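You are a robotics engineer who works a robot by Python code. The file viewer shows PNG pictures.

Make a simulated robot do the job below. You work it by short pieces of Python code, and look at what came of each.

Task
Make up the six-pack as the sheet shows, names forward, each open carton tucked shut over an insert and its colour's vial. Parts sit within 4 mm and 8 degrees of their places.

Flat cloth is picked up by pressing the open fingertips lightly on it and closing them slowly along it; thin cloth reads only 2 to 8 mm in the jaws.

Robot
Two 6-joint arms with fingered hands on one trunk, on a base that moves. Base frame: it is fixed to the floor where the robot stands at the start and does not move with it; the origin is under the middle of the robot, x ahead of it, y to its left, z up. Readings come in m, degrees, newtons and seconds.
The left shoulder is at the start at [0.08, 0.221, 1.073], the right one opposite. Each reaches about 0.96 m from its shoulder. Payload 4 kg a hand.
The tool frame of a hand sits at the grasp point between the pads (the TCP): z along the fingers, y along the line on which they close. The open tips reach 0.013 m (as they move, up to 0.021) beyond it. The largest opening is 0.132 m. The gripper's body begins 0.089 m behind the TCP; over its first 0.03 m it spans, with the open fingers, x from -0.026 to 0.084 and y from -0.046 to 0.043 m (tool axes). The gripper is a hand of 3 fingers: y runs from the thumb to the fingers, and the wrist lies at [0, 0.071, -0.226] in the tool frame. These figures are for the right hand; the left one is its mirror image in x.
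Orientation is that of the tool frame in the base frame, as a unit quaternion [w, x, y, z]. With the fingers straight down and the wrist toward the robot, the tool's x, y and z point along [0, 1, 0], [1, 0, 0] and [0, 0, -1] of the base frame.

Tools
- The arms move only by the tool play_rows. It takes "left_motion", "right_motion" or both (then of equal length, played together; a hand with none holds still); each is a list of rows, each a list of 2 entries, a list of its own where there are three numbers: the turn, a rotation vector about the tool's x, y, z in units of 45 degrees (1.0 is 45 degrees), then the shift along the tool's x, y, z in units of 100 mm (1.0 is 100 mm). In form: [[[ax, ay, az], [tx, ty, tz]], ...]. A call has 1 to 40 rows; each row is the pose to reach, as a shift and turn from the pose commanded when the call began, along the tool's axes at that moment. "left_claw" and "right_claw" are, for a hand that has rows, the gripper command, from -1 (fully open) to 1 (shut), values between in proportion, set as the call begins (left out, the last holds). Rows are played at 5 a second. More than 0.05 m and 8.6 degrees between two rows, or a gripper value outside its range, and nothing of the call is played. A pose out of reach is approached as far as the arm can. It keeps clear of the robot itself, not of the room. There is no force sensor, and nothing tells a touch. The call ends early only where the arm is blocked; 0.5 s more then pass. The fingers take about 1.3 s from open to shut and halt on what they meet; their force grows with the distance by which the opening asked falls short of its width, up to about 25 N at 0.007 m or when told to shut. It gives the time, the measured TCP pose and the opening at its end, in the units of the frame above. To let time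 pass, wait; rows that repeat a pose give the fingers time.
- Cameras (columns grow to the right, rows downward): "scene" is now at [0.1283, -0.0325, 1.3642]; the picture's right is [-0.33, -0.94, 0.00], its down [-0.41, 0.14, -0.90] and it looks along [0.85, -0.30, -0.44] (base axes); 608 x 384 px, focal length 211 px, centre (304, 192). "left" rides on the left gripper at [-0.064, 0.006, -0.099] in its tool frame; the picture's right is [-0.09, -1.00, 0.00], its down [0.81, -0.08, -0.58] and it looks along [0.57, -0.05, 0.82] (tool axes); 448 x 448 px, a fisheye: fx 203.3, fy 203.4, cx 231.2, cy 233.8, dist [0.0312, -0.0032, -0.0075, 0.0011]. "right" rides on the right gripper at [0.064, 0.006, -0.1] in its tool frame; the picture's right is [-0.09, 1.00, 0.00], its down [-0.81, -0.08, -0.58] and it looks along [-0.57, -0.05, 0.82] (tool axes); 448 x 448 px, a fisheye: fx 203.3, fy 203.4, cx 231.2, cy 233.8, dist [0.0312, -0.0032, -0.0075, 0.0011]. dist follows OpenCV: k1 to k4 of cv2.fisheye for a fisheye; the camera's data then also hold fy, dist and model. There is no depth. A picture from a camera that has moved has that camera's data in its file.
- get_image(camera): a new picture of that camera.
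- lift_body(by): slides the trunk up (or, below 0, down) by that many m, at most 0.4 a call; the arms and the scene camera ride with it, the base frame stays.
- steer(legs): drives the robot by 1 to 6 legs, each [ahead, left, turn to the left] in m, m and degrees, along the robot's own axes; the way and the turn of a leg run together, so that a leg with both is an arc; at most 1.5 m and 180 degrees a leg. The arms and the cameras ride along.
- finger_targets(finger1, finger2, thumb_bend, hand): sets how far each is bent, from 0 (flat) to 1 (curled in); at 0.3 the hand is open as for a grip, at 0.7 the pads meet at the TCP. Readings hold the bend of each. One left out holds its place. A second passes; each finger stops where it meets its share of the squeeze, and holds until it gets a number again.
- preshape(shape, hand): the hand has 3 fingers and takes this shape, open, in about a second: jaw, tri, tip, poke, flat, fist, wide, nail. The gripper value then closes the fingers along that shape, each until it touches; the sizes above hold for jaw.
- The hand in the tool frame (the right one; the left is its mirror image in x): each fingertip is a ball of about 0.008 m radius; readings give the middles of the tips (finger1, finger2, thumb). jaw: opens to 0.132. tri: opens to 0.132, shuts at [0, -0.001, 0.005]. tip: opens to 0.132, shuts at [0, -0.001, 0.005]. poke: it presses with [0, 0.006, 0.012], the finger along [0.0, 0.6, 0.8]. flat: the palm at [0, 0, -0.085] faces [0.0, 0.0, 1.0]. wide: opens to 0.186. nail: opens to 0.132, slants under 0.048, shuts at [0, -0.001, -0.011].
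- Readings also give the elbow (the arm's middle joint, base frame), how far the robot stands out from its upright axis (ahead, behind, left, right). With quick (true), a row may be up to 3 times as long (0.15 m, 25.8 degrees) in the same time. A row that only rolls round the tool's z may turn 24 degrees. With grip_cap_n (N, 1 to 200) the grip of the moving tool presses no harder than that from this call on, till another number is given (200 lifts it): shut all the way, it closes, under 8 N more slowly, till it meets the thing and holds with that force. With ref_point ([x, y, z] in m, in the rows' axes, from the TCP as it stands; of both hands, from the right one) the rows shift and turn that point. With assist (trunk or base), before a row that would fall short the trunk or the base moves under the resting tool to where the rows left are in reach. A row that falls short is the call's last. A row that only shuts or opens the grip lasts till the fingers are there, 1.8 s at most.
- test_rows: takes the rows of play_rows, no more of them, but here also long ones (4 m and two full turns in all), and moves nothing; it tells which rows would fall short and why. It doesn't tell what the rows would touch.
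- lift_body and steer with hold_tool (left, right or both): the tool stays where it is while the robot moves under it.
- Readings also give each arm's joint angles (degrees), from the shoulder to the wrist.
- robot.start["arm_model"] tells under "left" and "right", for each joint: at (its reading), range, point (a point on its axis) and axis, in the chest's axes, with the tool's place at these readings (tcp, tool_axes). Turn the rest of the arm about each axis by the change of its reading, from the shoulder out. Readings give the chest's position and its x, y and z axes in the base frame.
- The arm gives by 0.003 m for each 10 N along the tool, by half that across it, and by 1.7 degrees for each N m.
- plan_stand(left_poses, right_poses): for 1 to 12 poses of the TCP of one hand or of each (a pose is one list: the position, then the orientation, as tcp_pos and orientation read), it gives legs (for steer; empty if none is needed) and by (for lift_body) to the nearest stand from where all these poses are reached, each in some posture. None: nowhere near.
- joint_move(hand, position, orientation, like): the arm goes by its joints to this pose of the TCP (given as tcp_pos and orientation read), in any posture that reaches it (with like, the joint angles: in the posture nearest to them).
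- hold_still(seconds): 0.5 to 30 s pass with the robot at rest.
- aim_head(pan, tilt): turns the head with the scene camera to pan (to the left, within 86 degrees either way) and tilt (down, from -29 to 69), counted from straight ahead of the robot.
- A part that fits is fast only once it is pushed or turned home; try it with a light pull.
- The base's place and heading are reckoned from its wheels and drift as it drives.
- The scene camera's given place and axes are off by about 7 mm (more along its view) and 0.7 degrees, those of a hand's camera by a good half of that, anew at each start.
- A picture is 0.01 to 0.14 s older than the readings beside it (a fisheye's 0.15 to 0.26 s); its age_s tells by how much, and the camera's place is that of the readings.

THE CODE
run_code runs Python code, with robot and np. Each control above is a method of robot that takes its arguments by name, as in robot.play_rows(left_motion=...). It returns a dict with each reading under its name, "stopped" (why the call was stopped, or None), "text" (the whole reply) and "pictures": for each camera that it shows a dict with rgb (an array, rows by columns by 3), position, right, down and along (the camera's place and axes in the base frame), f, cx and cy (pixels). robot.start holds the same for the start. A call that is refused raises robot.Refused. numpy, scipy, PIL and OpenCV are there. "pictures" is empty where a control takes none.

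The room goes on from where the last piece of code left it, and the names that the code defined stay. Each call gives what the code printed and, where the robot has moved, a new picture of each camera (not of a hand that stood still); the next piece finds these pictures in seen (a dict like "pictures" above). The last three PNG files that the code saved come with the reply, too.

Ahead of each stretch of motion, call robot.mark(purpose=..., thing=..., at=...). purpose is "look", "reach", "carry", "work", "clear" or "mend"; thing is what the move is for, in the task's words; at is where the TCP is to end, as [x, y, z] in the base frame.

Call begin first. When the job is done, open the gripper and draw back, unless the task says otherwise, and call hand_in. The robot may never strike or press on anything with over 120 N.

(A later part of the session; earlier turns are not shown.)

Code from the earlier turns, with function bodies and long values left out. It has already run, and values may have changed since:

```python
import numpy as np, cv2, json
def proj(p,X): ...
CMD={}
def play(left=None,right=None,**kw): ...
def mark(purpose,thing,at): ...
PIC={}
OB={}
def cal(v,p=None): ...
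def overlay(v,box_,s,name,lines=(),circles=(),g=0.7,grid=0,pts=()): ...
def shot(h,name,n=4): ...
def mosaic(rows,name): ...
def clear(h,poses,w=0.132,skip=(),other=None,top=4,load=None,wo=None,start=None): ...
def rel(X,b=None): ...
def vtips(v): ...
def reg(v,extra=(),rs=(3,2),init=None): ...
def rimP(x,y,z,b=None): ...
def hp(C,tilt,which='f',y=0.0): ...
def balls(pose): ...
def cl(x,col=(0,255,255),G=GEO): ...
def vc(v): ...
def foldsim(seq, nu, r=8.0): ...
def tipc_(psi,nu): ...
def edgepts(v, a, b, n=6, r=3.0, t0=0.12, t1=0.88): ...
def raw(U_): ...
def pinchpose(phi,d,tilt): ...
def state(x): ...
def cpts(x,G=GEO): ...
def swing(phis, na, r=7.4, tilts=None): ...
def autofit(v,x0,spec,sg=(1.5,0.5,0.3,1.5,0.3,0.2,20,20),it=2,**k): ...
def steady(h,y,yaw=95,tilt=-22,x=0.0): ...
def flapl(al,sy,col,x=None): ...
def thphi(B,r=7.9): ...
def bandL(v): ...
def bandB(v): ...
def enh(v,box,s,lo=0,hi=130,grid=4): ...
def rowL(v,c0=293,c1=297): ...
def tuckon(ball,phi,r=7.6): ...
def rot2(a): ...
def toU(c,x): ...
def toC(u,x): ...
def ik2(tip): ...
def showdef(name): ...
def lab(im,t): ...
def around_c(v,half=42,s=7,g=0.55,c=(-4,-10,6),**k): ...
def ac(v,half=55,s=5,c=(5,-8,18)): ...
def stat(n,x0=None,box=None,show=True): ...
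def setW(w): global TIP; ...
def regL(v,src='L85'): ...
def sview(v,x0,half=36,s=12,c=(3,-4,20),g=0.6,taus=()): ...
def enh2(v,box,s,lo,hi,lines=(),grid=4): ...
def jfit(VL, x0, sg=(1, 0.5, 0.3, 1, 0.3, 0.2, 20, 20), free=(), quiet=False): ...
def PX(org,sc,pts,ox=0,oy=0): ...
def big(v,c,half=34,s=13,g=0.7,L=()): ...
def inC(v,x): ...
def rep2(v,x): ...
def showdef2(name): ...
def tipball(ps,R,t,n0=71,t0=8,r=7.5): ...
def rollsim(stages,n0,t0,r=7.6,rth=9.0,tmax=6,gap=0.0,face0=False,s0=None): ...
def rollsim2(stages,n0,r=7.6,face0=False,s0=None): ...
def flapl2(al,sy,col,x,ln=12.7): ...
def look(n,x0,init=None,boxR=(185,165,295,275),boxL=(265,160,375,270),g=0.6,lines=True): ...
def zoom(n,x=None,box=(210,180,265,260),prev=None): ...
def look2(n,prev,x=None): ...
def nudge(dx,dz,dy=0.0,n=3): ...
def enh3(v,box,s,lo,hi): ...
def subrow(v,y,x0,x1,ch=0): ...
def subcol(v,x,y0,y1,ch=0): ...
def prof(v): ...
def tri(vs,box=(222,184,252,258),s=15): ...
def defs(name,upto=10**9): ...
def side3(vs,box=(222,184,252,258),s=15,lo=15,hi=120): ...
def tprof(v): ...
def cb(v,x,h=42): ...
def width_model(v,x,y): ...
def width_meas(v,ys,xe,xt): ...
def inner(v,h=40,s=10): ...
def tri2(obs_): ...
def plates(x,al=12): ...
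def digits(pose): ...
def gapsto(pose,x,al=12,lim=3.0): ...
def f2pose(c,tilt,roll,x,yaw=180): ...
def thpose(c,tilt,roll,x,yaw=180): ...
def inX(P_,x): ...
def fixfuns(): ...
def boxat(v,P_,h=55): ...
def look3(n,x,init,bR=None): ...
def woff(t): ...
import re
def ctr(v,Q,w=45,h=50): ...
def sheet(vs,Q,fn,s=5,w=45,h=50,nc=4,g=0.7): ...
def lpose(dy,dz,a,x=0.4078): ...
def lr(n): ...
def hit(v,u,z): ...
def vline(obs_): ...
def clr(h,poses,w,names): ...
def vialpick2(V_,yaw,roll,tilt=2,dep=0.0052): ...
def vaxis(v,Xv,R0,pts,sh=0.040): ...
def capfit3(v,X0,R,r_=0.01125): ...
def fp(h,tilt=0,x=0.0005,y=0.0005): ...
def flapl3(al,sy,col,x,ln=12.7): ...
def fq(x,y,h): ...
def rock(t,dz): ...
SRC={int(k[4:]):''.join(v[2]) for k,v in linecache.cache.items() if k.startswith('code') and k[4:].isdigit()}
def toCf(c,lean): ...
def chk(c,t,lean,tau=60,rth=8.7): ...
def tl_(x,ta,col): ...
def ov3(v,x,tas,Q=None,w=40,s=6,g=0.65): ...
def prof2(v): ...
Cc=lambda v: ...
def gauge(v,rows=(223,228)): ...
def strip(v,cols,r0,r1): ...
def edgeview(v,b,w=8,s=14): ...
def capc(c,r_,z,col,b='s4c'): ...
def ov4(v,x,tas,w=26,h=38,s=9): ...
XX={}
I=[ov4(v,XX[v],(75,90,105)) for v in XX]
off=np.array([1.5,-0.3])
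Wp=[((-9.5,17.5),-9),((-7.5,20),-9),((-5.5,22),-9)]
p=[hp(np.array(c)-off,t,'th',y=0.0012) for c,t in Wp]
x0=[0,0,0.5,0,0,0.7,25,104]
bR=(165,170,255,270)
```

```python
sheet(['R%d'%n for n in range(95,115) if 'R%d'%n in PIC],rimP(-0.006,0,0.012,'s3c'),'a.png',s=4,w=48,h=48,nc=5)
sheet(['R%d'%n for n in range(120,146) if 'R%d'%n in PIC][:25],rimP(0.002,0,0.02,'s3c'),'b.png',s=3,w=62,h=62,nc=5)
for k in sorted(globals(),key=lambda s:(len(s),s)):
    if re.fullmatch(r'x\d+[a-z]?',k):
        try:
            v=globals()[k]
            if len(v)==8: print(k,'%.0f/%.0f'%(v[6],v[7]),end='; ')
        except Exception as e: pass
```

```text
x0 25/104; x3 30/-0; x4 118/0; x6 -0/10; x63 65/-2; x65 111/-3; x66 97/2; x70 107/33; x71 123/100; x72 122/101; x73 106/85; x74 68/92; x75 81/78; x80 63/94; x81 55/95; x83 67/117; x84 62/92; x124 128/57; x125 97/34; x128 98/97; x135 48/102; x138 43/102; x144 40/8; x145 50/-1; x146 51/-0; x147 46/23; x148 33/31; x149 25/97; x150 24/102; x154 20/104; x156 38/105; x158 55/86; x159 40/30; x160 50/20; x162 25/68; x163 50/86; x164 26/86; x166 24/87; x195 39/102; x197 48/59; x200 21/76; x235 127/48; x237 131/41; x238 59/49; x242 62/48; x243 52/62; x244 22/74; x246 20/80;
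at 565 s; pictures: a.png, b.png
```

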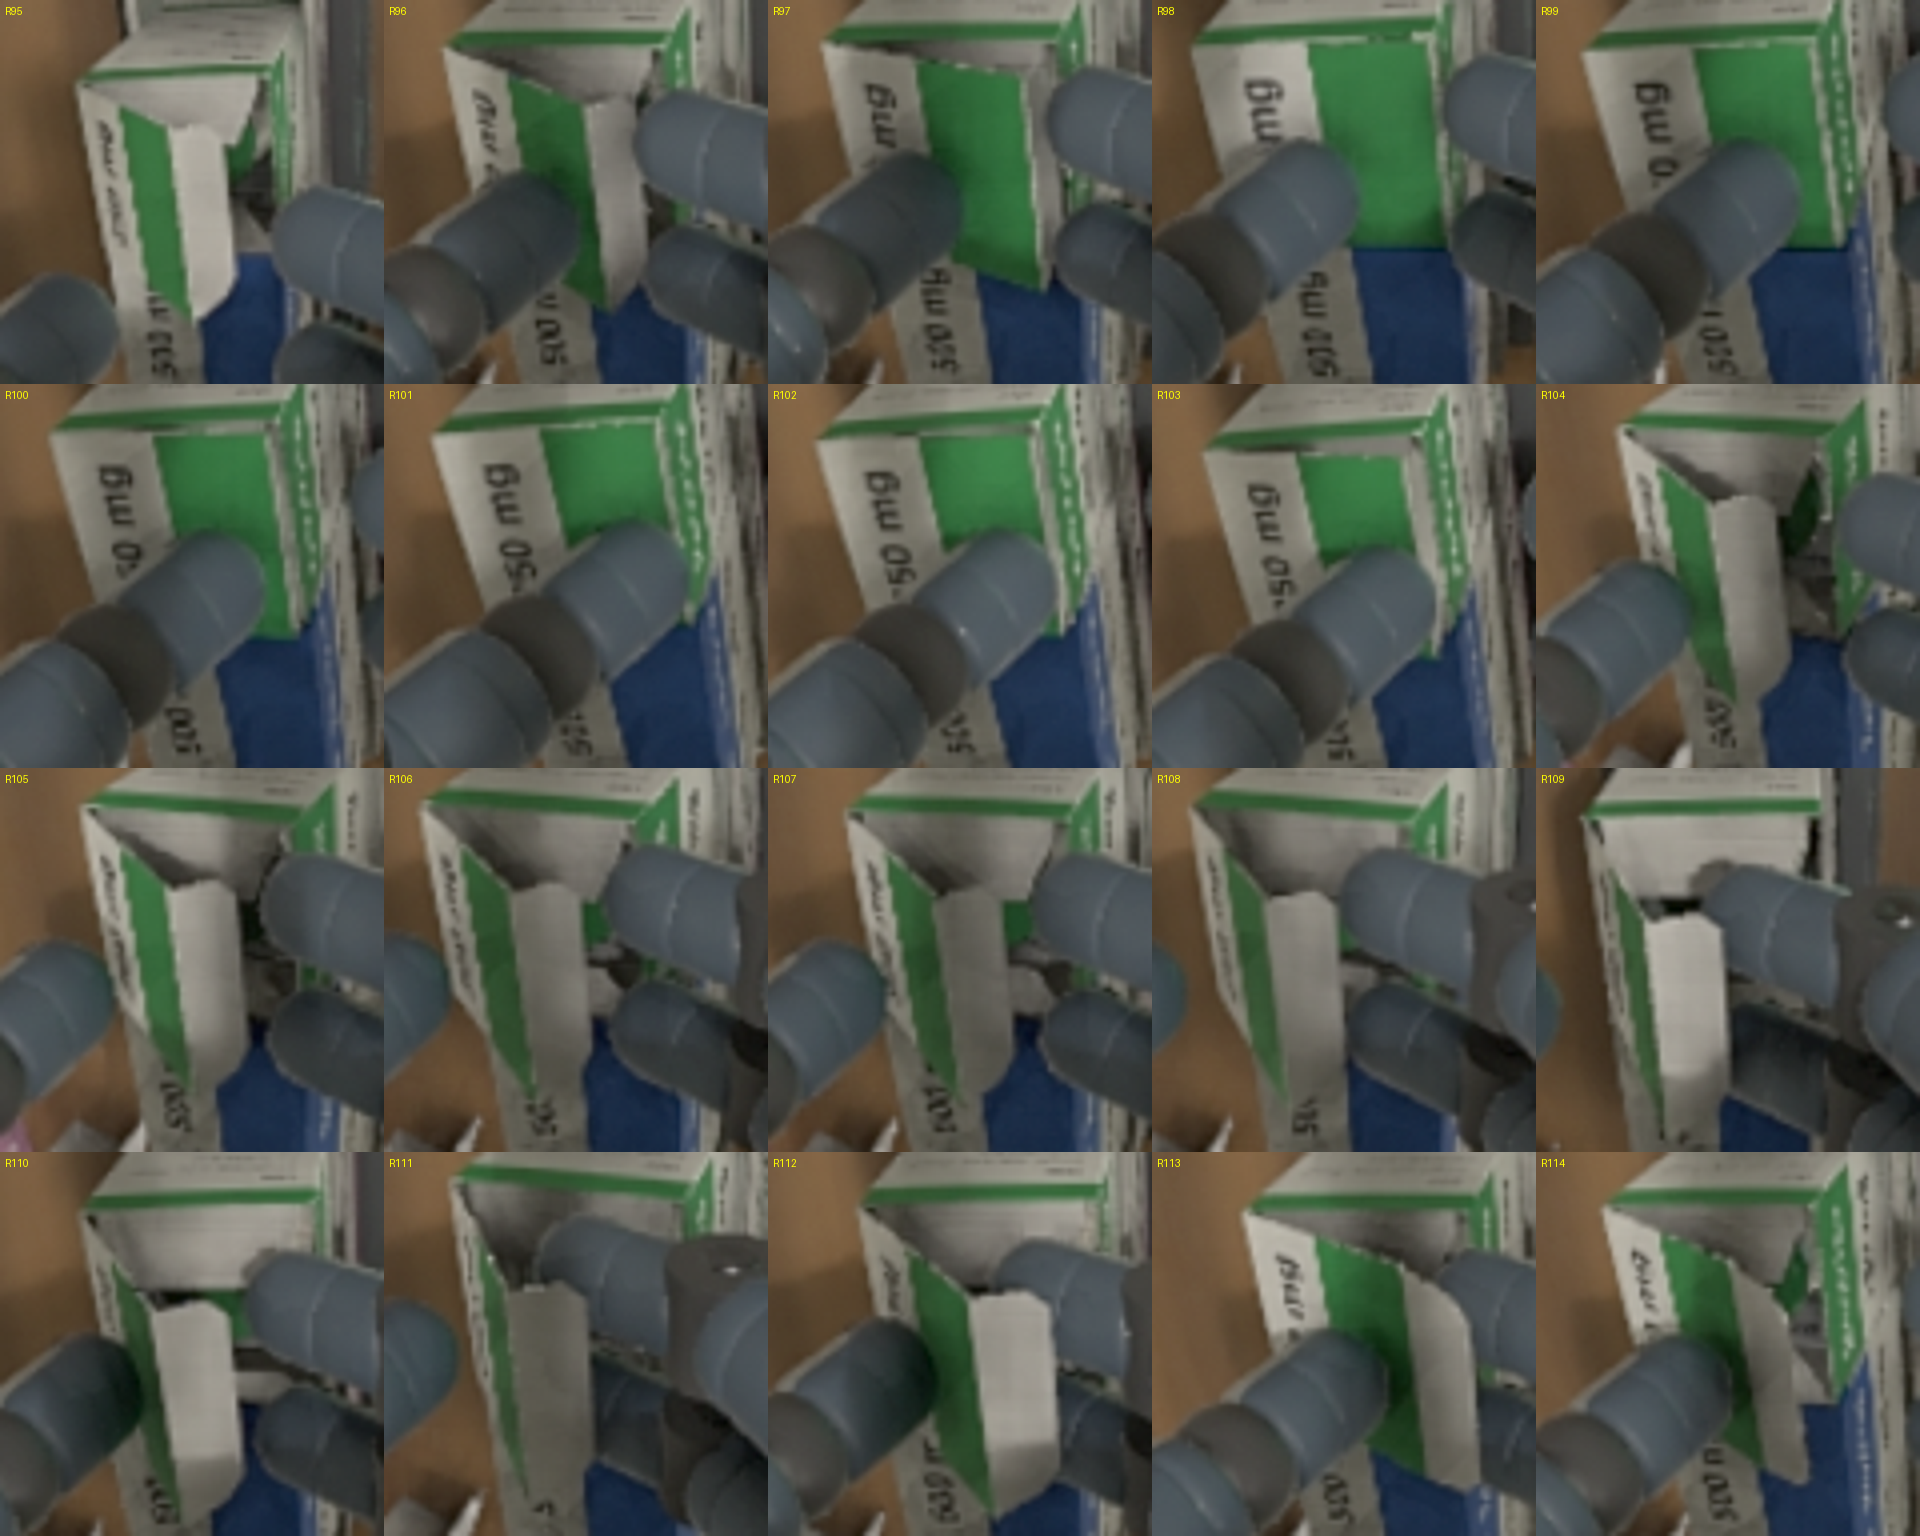

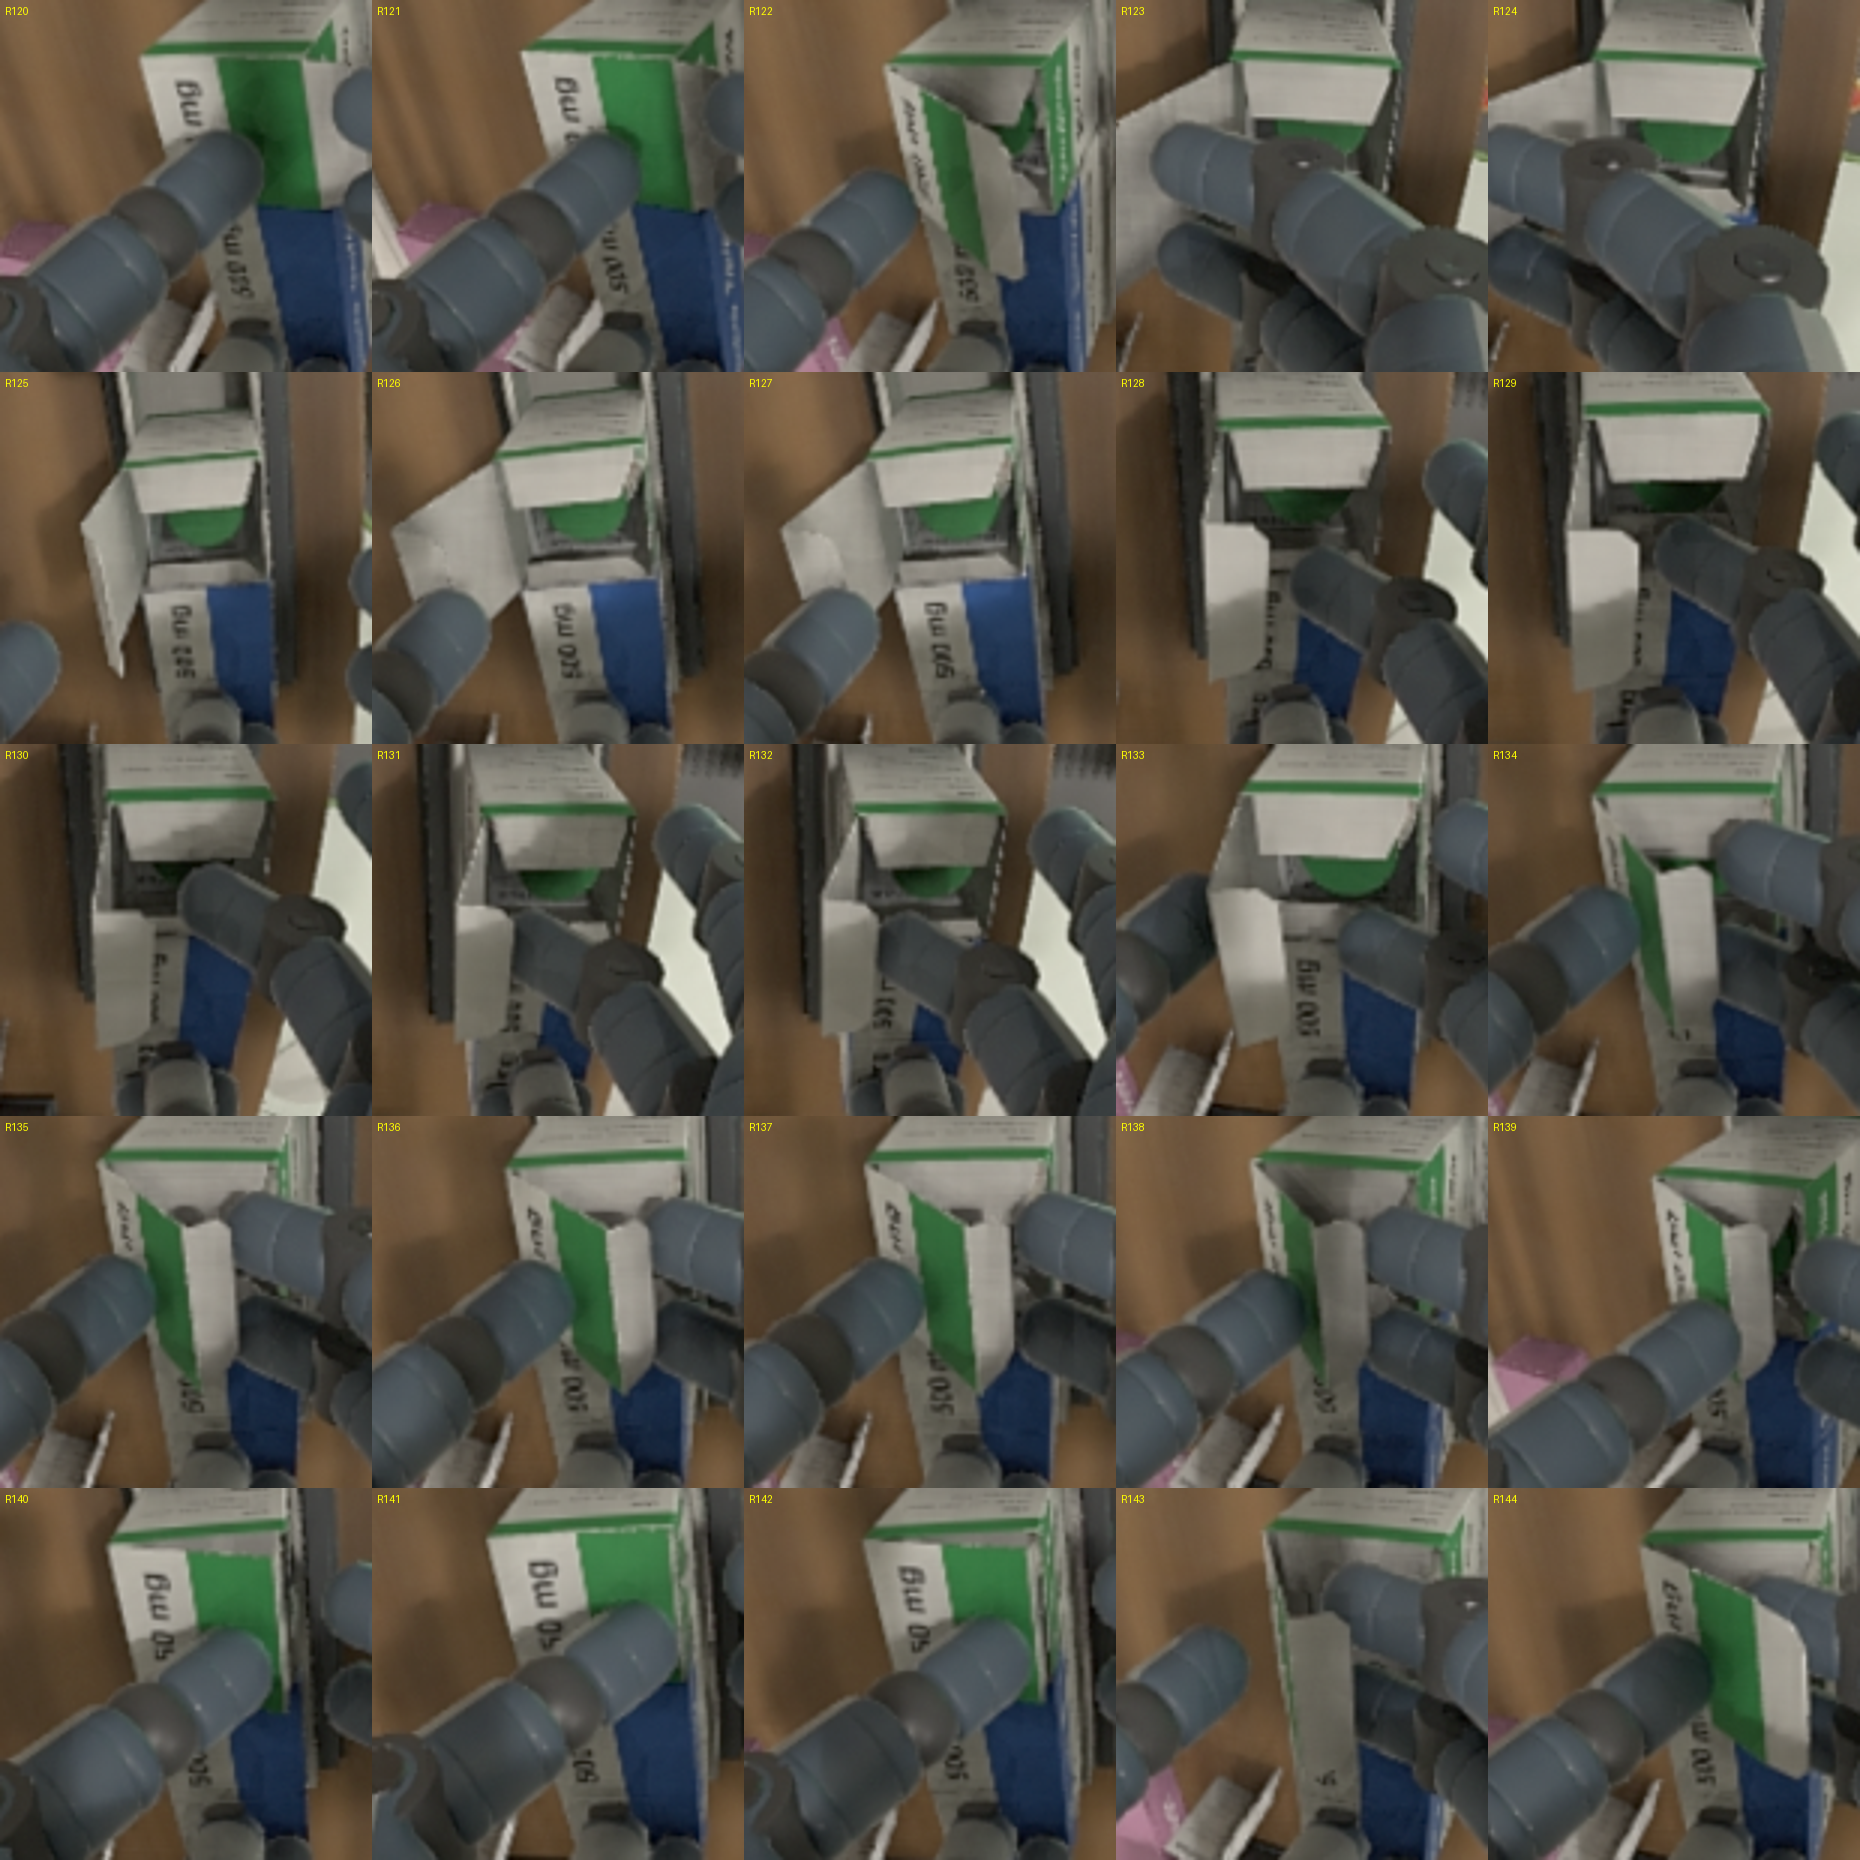

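```python
sheet(['R%d'%n for n in range(153,194) if 'R%d'%n in PIC][:20],rimP(-0.006,0,0.010,'s3c'),'a.png',s=4,w=48,h=48,nc=5)
sheet(['R%d'%n for n in range(153,194) if 'R%d'%n in PIC][20:],rimP(-0.006,0,0.010,'s3c'),'b.png',s=4,w=48,h=48,nc=5)
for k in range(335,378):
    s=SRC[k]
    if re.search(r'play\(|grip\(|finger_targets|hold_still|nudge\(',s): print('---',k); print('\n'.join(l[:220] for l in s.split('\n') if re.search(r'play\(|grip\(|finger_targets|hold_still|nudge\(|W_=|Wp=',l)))
```

```text
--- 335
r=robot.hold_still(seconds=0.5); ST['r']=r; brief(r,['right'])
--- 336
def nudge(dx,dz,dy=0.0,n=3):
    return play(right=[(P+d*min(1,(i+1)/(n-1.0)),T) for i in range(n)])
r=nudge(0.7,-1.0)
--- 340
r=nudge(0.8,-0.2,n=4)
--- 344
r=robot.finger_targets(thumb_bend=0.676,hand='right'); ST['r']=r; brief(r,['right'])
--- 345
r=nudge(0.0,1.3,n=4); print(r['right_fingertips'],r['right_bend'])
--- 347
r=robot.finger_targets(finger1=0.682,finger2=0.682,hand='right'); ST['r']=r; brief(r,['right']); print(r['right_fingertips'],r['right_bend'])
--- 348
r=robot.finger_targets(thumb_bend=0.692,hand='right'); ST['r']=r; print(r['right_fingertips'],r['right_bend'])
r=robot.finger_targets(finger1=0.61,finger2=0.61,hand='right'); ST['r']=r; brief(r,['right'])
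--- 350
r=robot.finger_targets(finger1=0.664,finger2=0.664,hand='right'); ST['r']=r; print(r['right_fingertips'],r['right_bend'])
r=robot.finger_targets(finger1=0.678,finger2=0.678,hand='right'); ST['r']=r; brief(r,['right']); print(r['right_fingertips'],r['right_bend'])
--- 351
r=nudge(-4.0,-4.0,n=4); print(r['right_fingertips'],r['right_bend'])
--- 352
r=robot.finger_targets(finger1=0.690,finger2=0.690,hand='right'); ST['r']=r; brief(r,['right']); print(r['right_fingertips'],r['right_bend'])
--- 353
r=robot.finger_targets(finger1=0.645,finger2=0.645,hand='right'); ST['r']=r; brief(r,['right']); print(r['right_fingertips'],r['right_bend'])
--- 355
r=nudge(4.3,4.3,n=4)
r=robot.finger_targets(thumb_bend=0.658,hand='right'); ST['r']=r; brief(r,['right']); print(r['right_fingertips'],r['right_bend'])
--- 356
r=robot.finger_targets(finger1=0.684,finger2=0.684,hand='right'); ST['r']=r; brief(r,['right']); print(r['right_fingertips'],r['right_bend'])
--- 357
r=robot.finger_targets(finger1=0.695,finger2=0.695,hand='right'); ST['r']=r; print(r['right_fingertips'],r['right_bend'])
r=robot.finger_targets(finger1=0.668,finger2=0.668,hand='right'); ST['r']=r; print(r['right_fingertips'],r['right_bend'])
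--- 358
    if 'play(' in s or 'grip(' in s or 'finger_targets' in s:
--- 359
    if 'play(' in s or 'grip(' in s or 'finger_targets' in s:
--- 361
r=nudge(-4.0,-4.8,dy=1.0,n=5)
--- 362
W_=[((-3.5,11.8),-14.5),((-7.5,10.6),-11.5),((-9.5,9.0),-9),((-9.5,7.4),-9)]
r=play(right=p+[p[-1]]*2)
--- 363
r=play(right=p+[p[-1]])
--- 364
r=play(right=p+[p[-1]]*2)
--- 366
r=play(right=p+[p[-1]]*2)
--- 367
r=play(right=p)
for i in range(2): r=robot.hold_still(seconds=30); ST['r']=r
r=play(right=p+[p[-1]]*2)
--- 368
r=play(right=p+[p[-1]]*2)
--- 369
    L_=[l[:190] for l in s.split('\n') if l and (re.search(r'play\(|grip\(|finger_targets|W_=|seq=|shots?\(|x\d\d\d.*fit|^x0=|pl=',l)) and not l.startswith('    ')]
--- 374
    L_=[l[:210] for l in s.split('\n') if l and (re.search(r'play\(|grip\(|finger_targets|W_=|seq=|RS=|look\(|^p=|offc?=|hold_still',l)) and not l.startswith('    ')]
at 565 s; pictures: a.png, b.png
```

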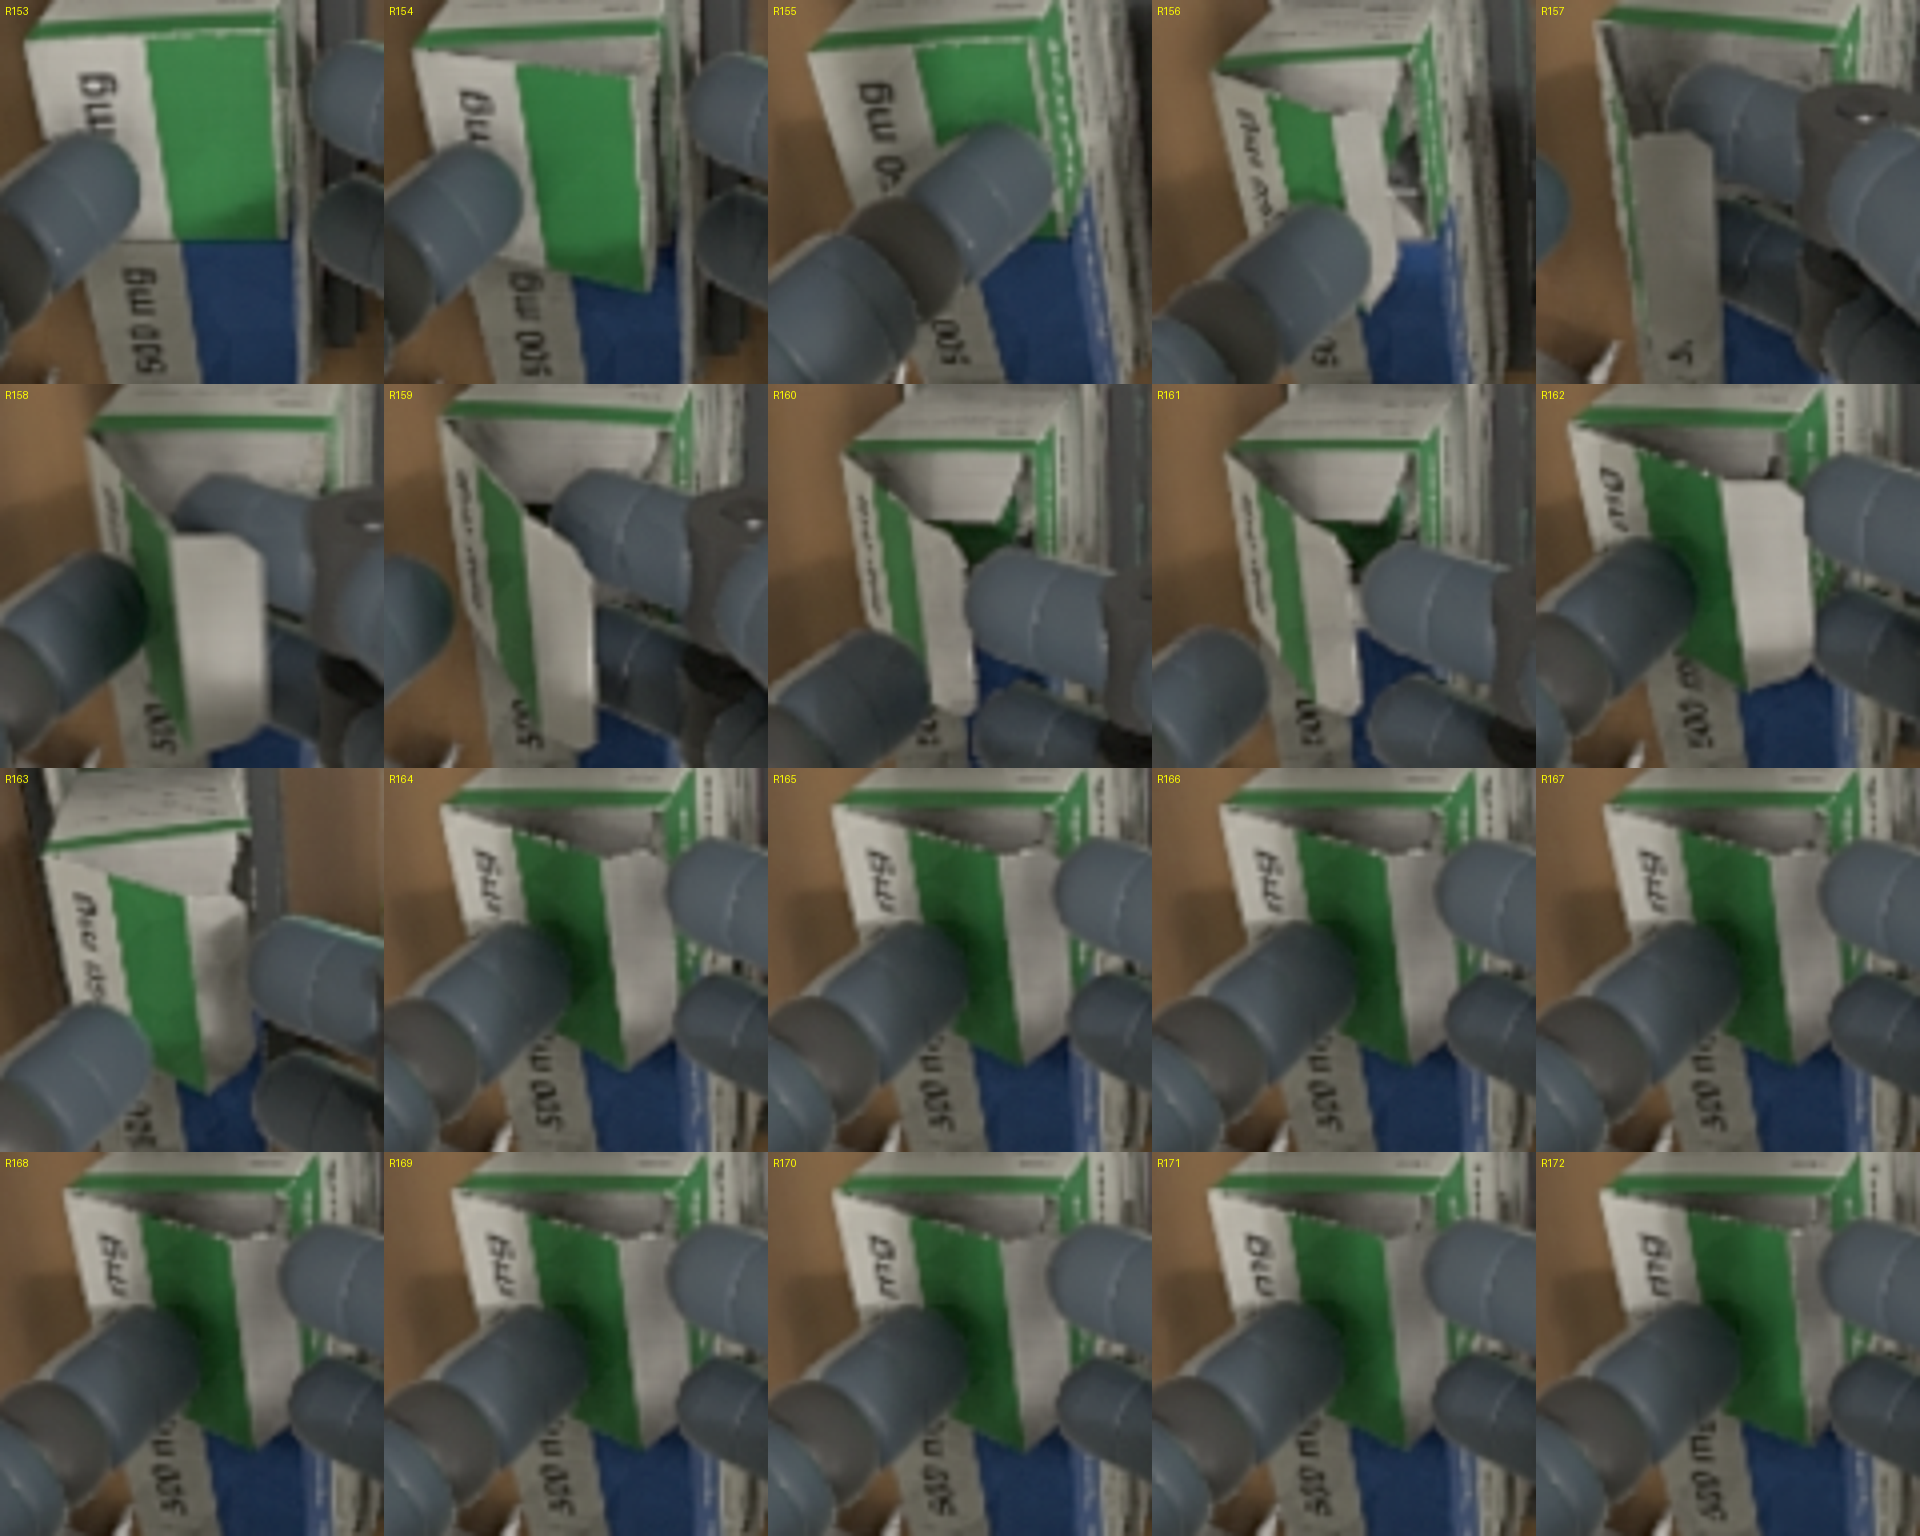

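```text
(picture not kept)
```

```python
TIP={'f':np.array([0.0163,0.0055]),'th':np.array([-0.0163,0.0044])}
print(rel(vtips('R254'))[:2].mean(0)[[0,2]]-balls(CMD['right'])[0])
off=np.array([0.8,-0.2])
W_=[((-35,16),-15),((-31.5,15),-21),((-27,12.5),-26),((-22.7,11.5),-27),((-19.8,14.8),-26.5),((-16.8,19),-25.5),((-13.3,22.5),-24.5),((-9,25),-24),((-5,25.5),-24),((-3.8,21),-24.5),((-4.3,15),-25),((-5.3,11.5),-25),((-5.8,10),-25)]
p=[hp(np.array(c)-off,t,'f',y=y/1000) for (c,t),y in zip(W_,[1,0.8,0.6,0.5,0.5,0.5,0.5,0.5,0.6,0.8,1.0,1.2,1.4])]
print([balls(hp(c,t))[1].tolist() for c,t in W_])
clear('right',p,w=0.016,skip=[k for k in OB if k.startswith(('s4','of','glid'))],top=4)
mark('mend','side flaps of the orange carton',p[-1][0])
r=play(right=p+[p[-1]])
shot('right','R255',10); shot('left','L255',8); reg('R255',init='R241'); reg('L255',init='L254'); print(PIC['R255']['tips'],rel(vtips('R255')))
x0=[0,0,0.5,0,0,0.7,62,102]
bR=(195,165,305,285); bL=(295,160,405,280)
Lf=[l for a,c in((-15,(255,0,0)),(15,(0,255,0))) for sy in(-1,) for l in flapl3(a,sy,c,x0)]
mosaic([[overlay('R255',bR,7,None,cl(x0)+Lf,vc('R255'),g=0.6,grid=20),overlay('R255',bR,7,None,g=0.6)],[overlay('L255',bL,7,None,cl(x0),g=0.7,grid=10),overlay('L255',bL,7,None,g=0.7)]],'a.png')
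```

```text
[ 1.3 -1. ]
[[-3.8, 25.5], [-1.5, 27.7], [1.8, 27.8], [5.8, 27.3], [8.9, 30.3], [12.2, 34.0], [15.9, 37.0], [20.3, 39.3], [24.3, 39.8], [25.4, 35.5], [24.8, 29.8], [23.8, 26.3], [23.3, 24.8]]
right rows 13 step 0.006 6.0 margin 23 dq 10 | s3c 5mm r12 f; s5 8mm r12 f; s2 39mm r12 f; s6 43mm r3 f
t 568.8 stopped None chest [0.2773, -0.0033, 1.471]
  right [ 0.4143 -0.1367  0.9161] err mm [-0.7 -0.7 -0.8] deg 0.3 w 0.0197 q [-26.2, -29.0, 0.0, 119.6, -42.9, -36.1, -131.0]
R255 t0=-2.4(0.2) r0=0.0(0.1) t1=-0.7(0.2) r1=0.2(0.1) t2=0.7(0.1) r2=-0.0(0.1)
L255 t0=-1.2(0.2) r0=0.3(0.1) t1=-1.2(0.3) r1=-0.1(0.1) t2=-0.4(0.3) r2=-0.2(0.1)
[[ 0.0125  0.0154  0.0061]
 [-0.0112  0.0157  0.0048]
 [ 0.0005 -0.0169  0.0038]] [[ -3.5 -12.7   8.6]
 [ -4.2  11.    9.8]
 [ 24.9  -0.9  24.4]]
at 569 s; pictures: scene, right, left, a.png
```

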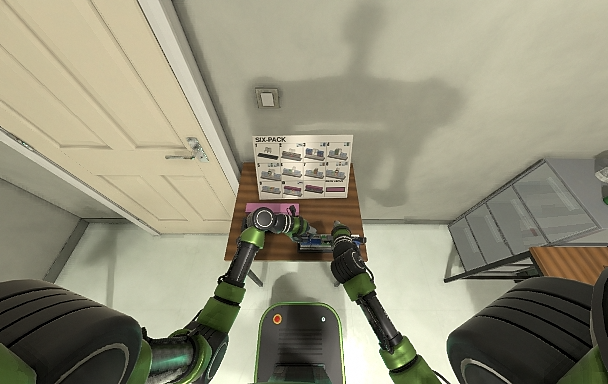

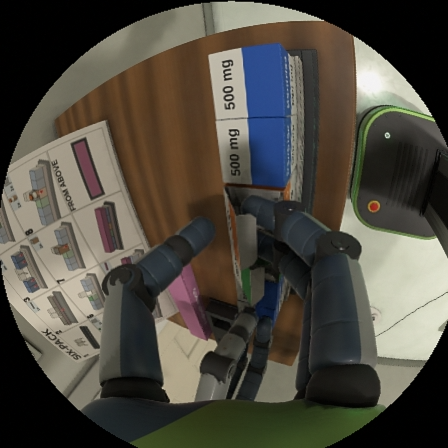

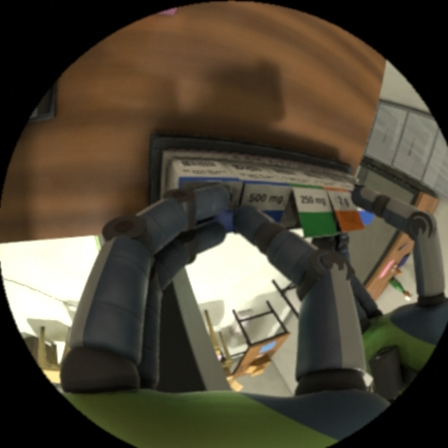

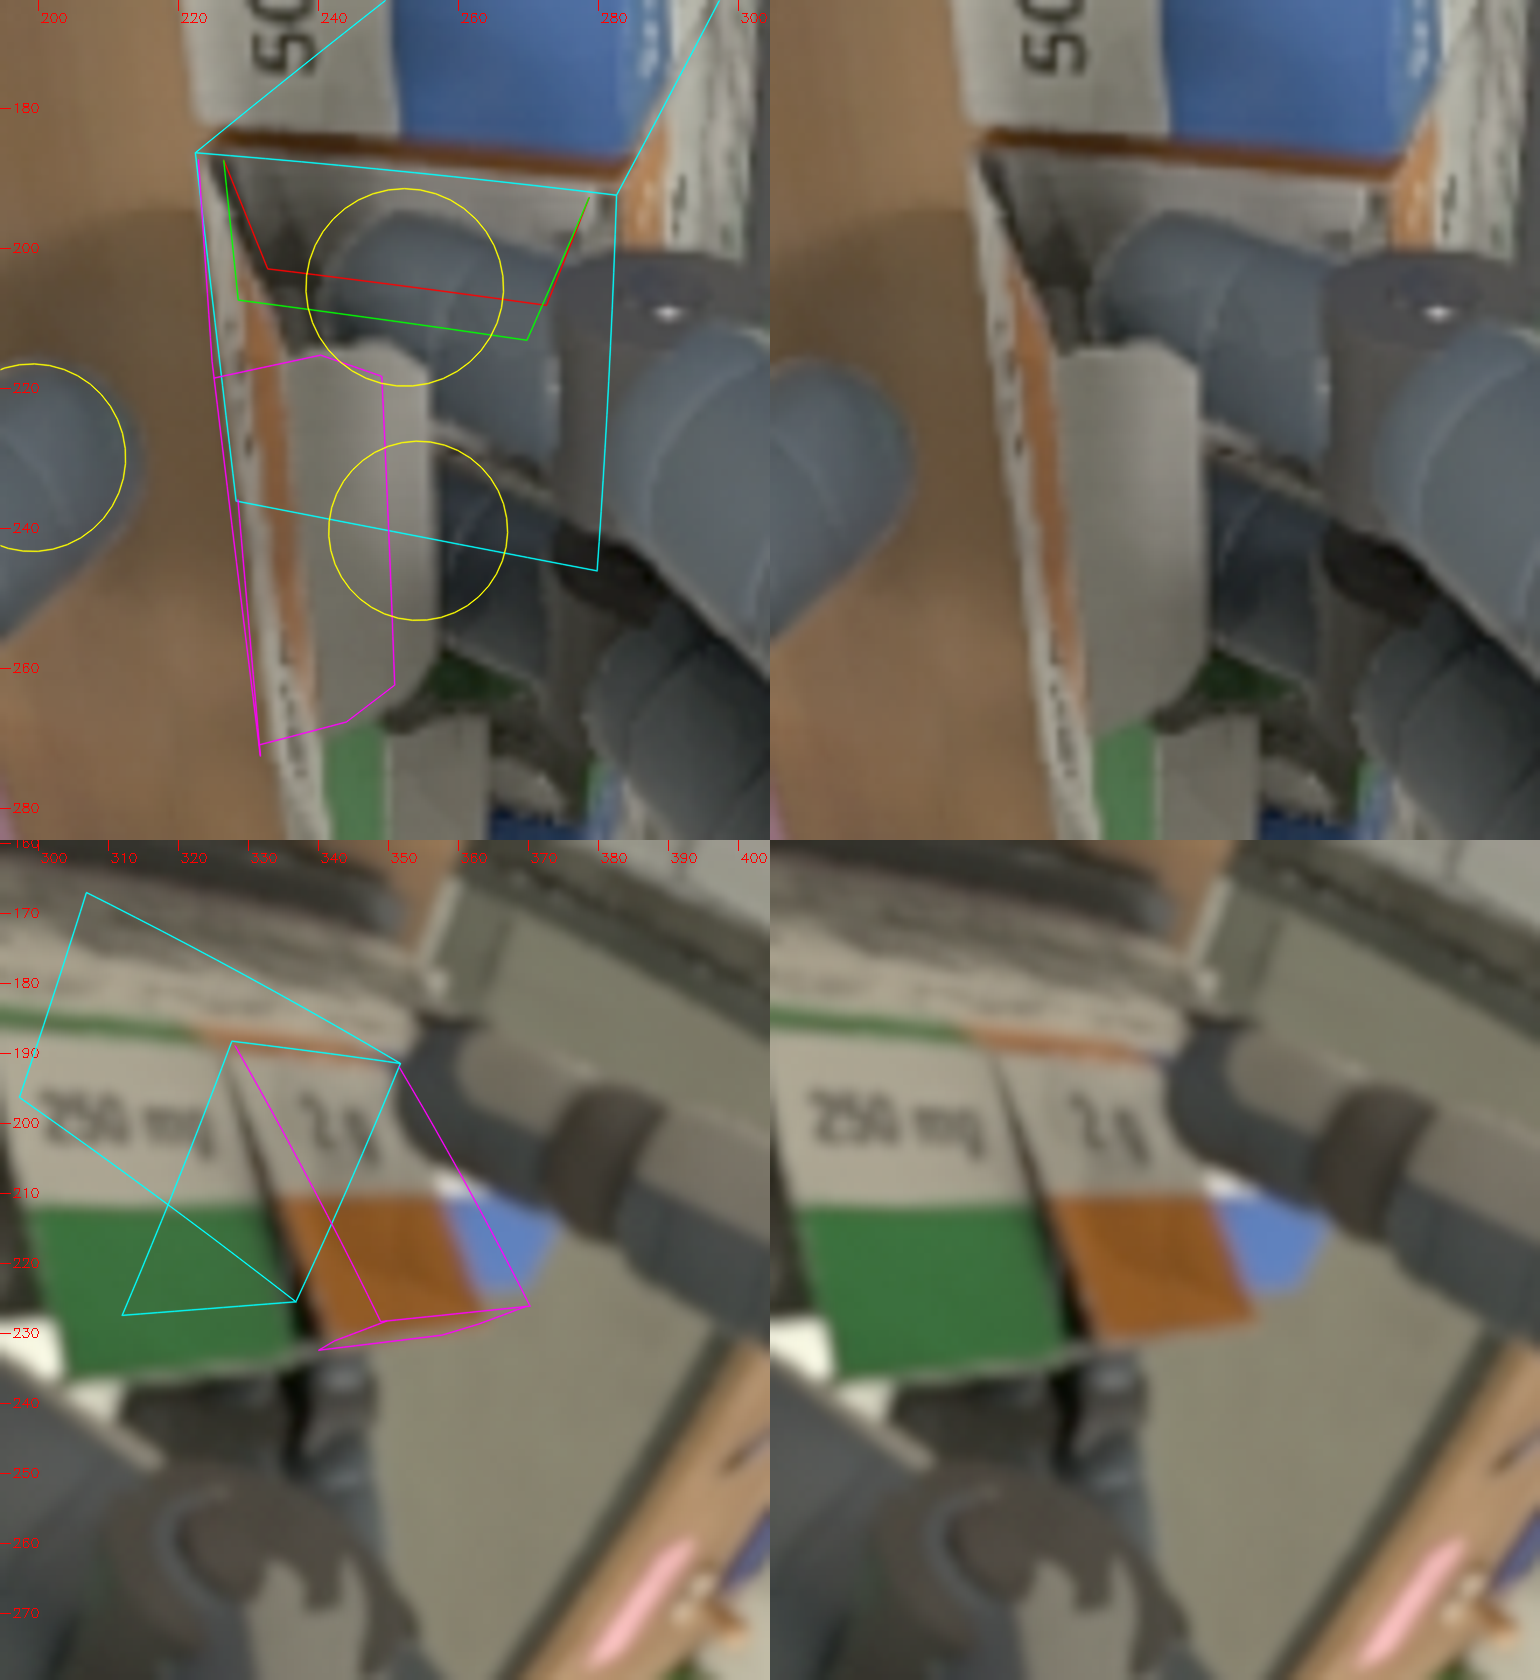

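```python
P,T=CMD['right']
p=[(P+np.array(d)/1000,T) for d in((0,0.3,-2),(0,0.5,-3.6),(0,0.5,-4.6),(0,0.5,-4.6))]
mark('work','side flaps of the orange carton',p[-1][0])
r=play(right=p)
shot('right','R256',12); shot('left','L256',8); reg('R256',init='R255'); reg('L256',init='L255'); print(PIC['R256']['tips'],rel(vtips('R256')))
x0=[0,0,0.5,0,0,0.7,52,102]
bR=(205,170,305,270); bL=(295,160,395,260)
Lf=[l for a,c in((-30,(255,0,0)),(-5,(0,255,0))) for sy in(-1,) for l in flapl3(a,sy,c,x0)]
mosaic([[overlay('R256',bR,8,None,cl(x0)+Lf,g=0.55,grid=20),overlay('R256',bR,8,None,g=0.5)],[overlay('L256',bL,8,None,cl(x0),g=0.7,grid=10),overlay('R255',bR,8,None,g=0.5)]],'a.png')
```

```text
t 570.3 stopped None chest [0.2767, -0.0035, 1.4712]
  right [ 0.4157 -0.136   0.9148] err mm [ 0.6 -0.5  2.5] deg 0.4 w 0.0216 q [-26.4, -28.9, 0.0, 119.3, -43.5, -36.0, -130.3]
R256 t0=-1.9(0.2) r0=0.1(0.1) t1=-0.5(0.2) r1=0.2(0.1) t2=0.7(0.1) r2=0.1(0.1)
L256 t0=-0.3(0.2) r0=0.3(0.1) t1=-0.8(0.3) r1=-0.2(0.1) t2=1.1(0.3) r2=-0.6(0.1)
[[ 0.0117  0.0183  0.005 ]
 [-0.0112  0.0157  0.0048]
 [ 0.0005 -0.0169  0.0038]] [[ -6.5 -11.2   6.4]
 [ -4.1  11.7   7.8]
 [ 24.9  -0.2  22.4]]
at 570 s; pictures: scene, a.png
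```

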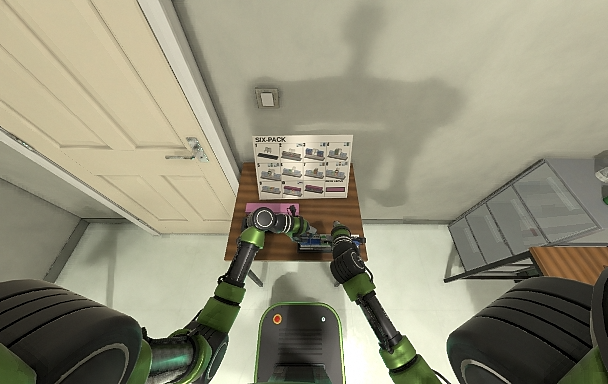

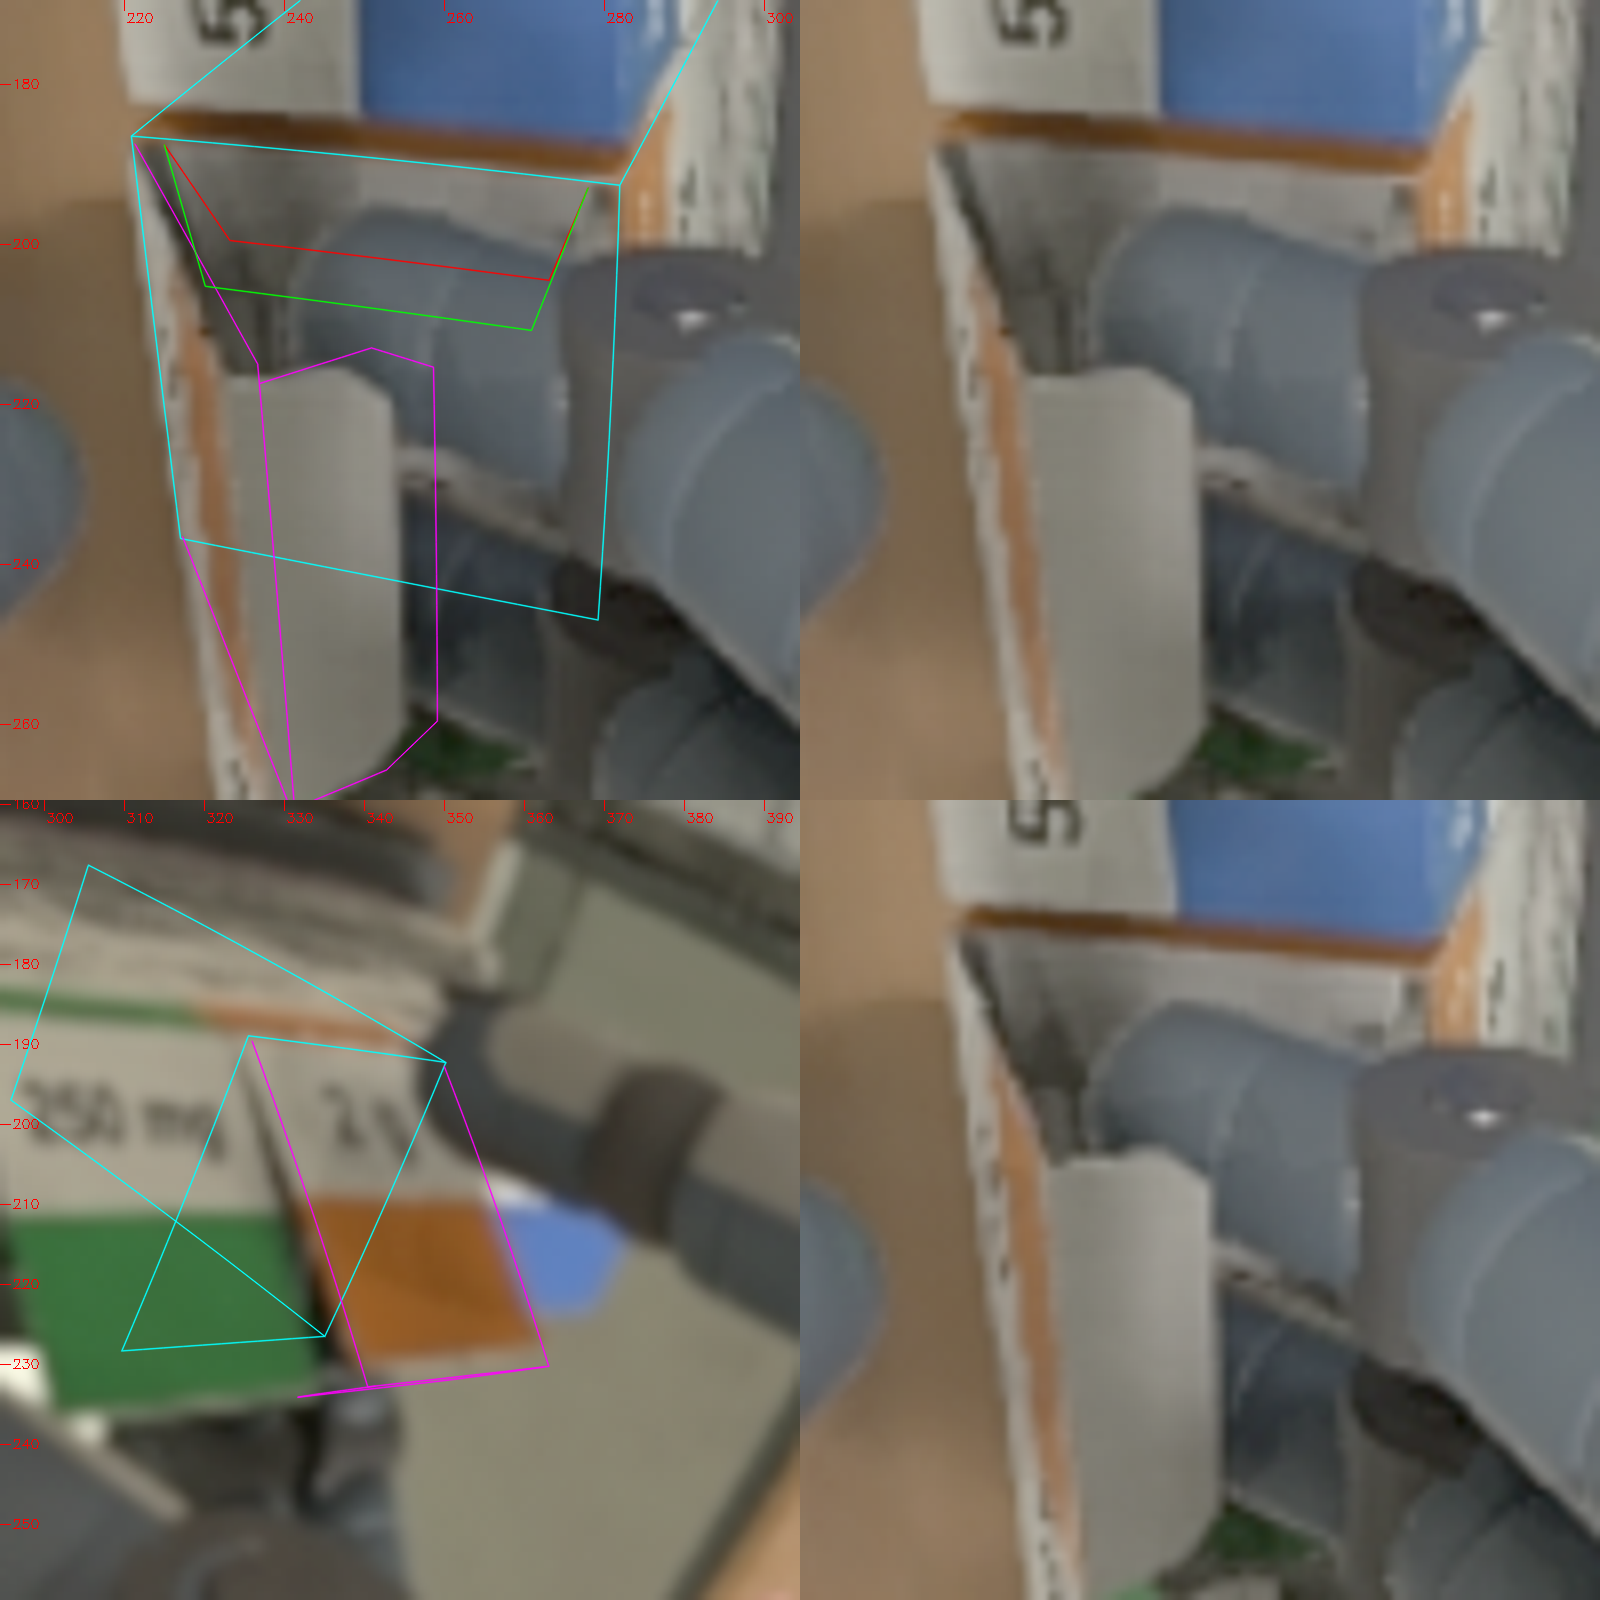

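```python
off=np.array([1.2,-0.6])
W_=[((-5,8.5),-25),((-5,11),-25),((-6.5,14),-25),((-8.3,16.6),-25),((-8.6,17.0),-25),((-8.3,13),-22),((-8.5,10.2),-17.5),((-9.5,9.0),-14)]
p=[hp(np.array(c)-off,t,'f',y=0.001) for c,t in W_]
mark('mend','tuck flap of the orange carton',p[-1][0])
r=play(right=p+[p[-1]])
shot('right','R257',10); shot('left','L257',8); reg('R257',init='R241'); reg('L257',init='L255'); print(PIC['R257']['tips'],rel(vtips('R257')))
x0=[0,0.5,0.5,0,0,0.7,57,75]
mosaic([[ov3(c+'257',np.array(x0,float),(60,75,90),w=45,s=8) for c in 'RL'],[ov3(c+'257',np.array(x0,float),(),w=45,s=8) for c in 'RL']],'a.png')
```

```text
t 572.7 stopped None chest [0.2771, -0.0036, 1.4711]
  right [ 0.4116 -0.1394  0.9137] err mm [-1.4 -3.   0. ] deg 0.4 w 0.0199 q [-22.0, -24.4, 0.0, 121.0, -24.5, -47.4, -149.1]
R257 t0=-2.4(0.2) r0=0.2(0.1) t1=-0.2(0.2) r1=0.4(0.1) t2=0.5(0.2) r2=0.0(0.1)
L257 t0=-0.9(0.2) r0=0.1(0.1) t1=-0.9(0.3) r1=0.1(0.1) t2=0.5(0.3) r2=-0.5(0.1)
[[ 0.0121  0.0155  0.0054]
 [-0.0128  0.0175  0.0045]
 [ 0.0005 -0.0169  0.0038]] [[ -8.2 -14.1   9. ]
 [-10.3  10.8   9.5]
 [ 22.9  -2.7  18.3]]
at 573 s; pictures: scene, right, a.png
```

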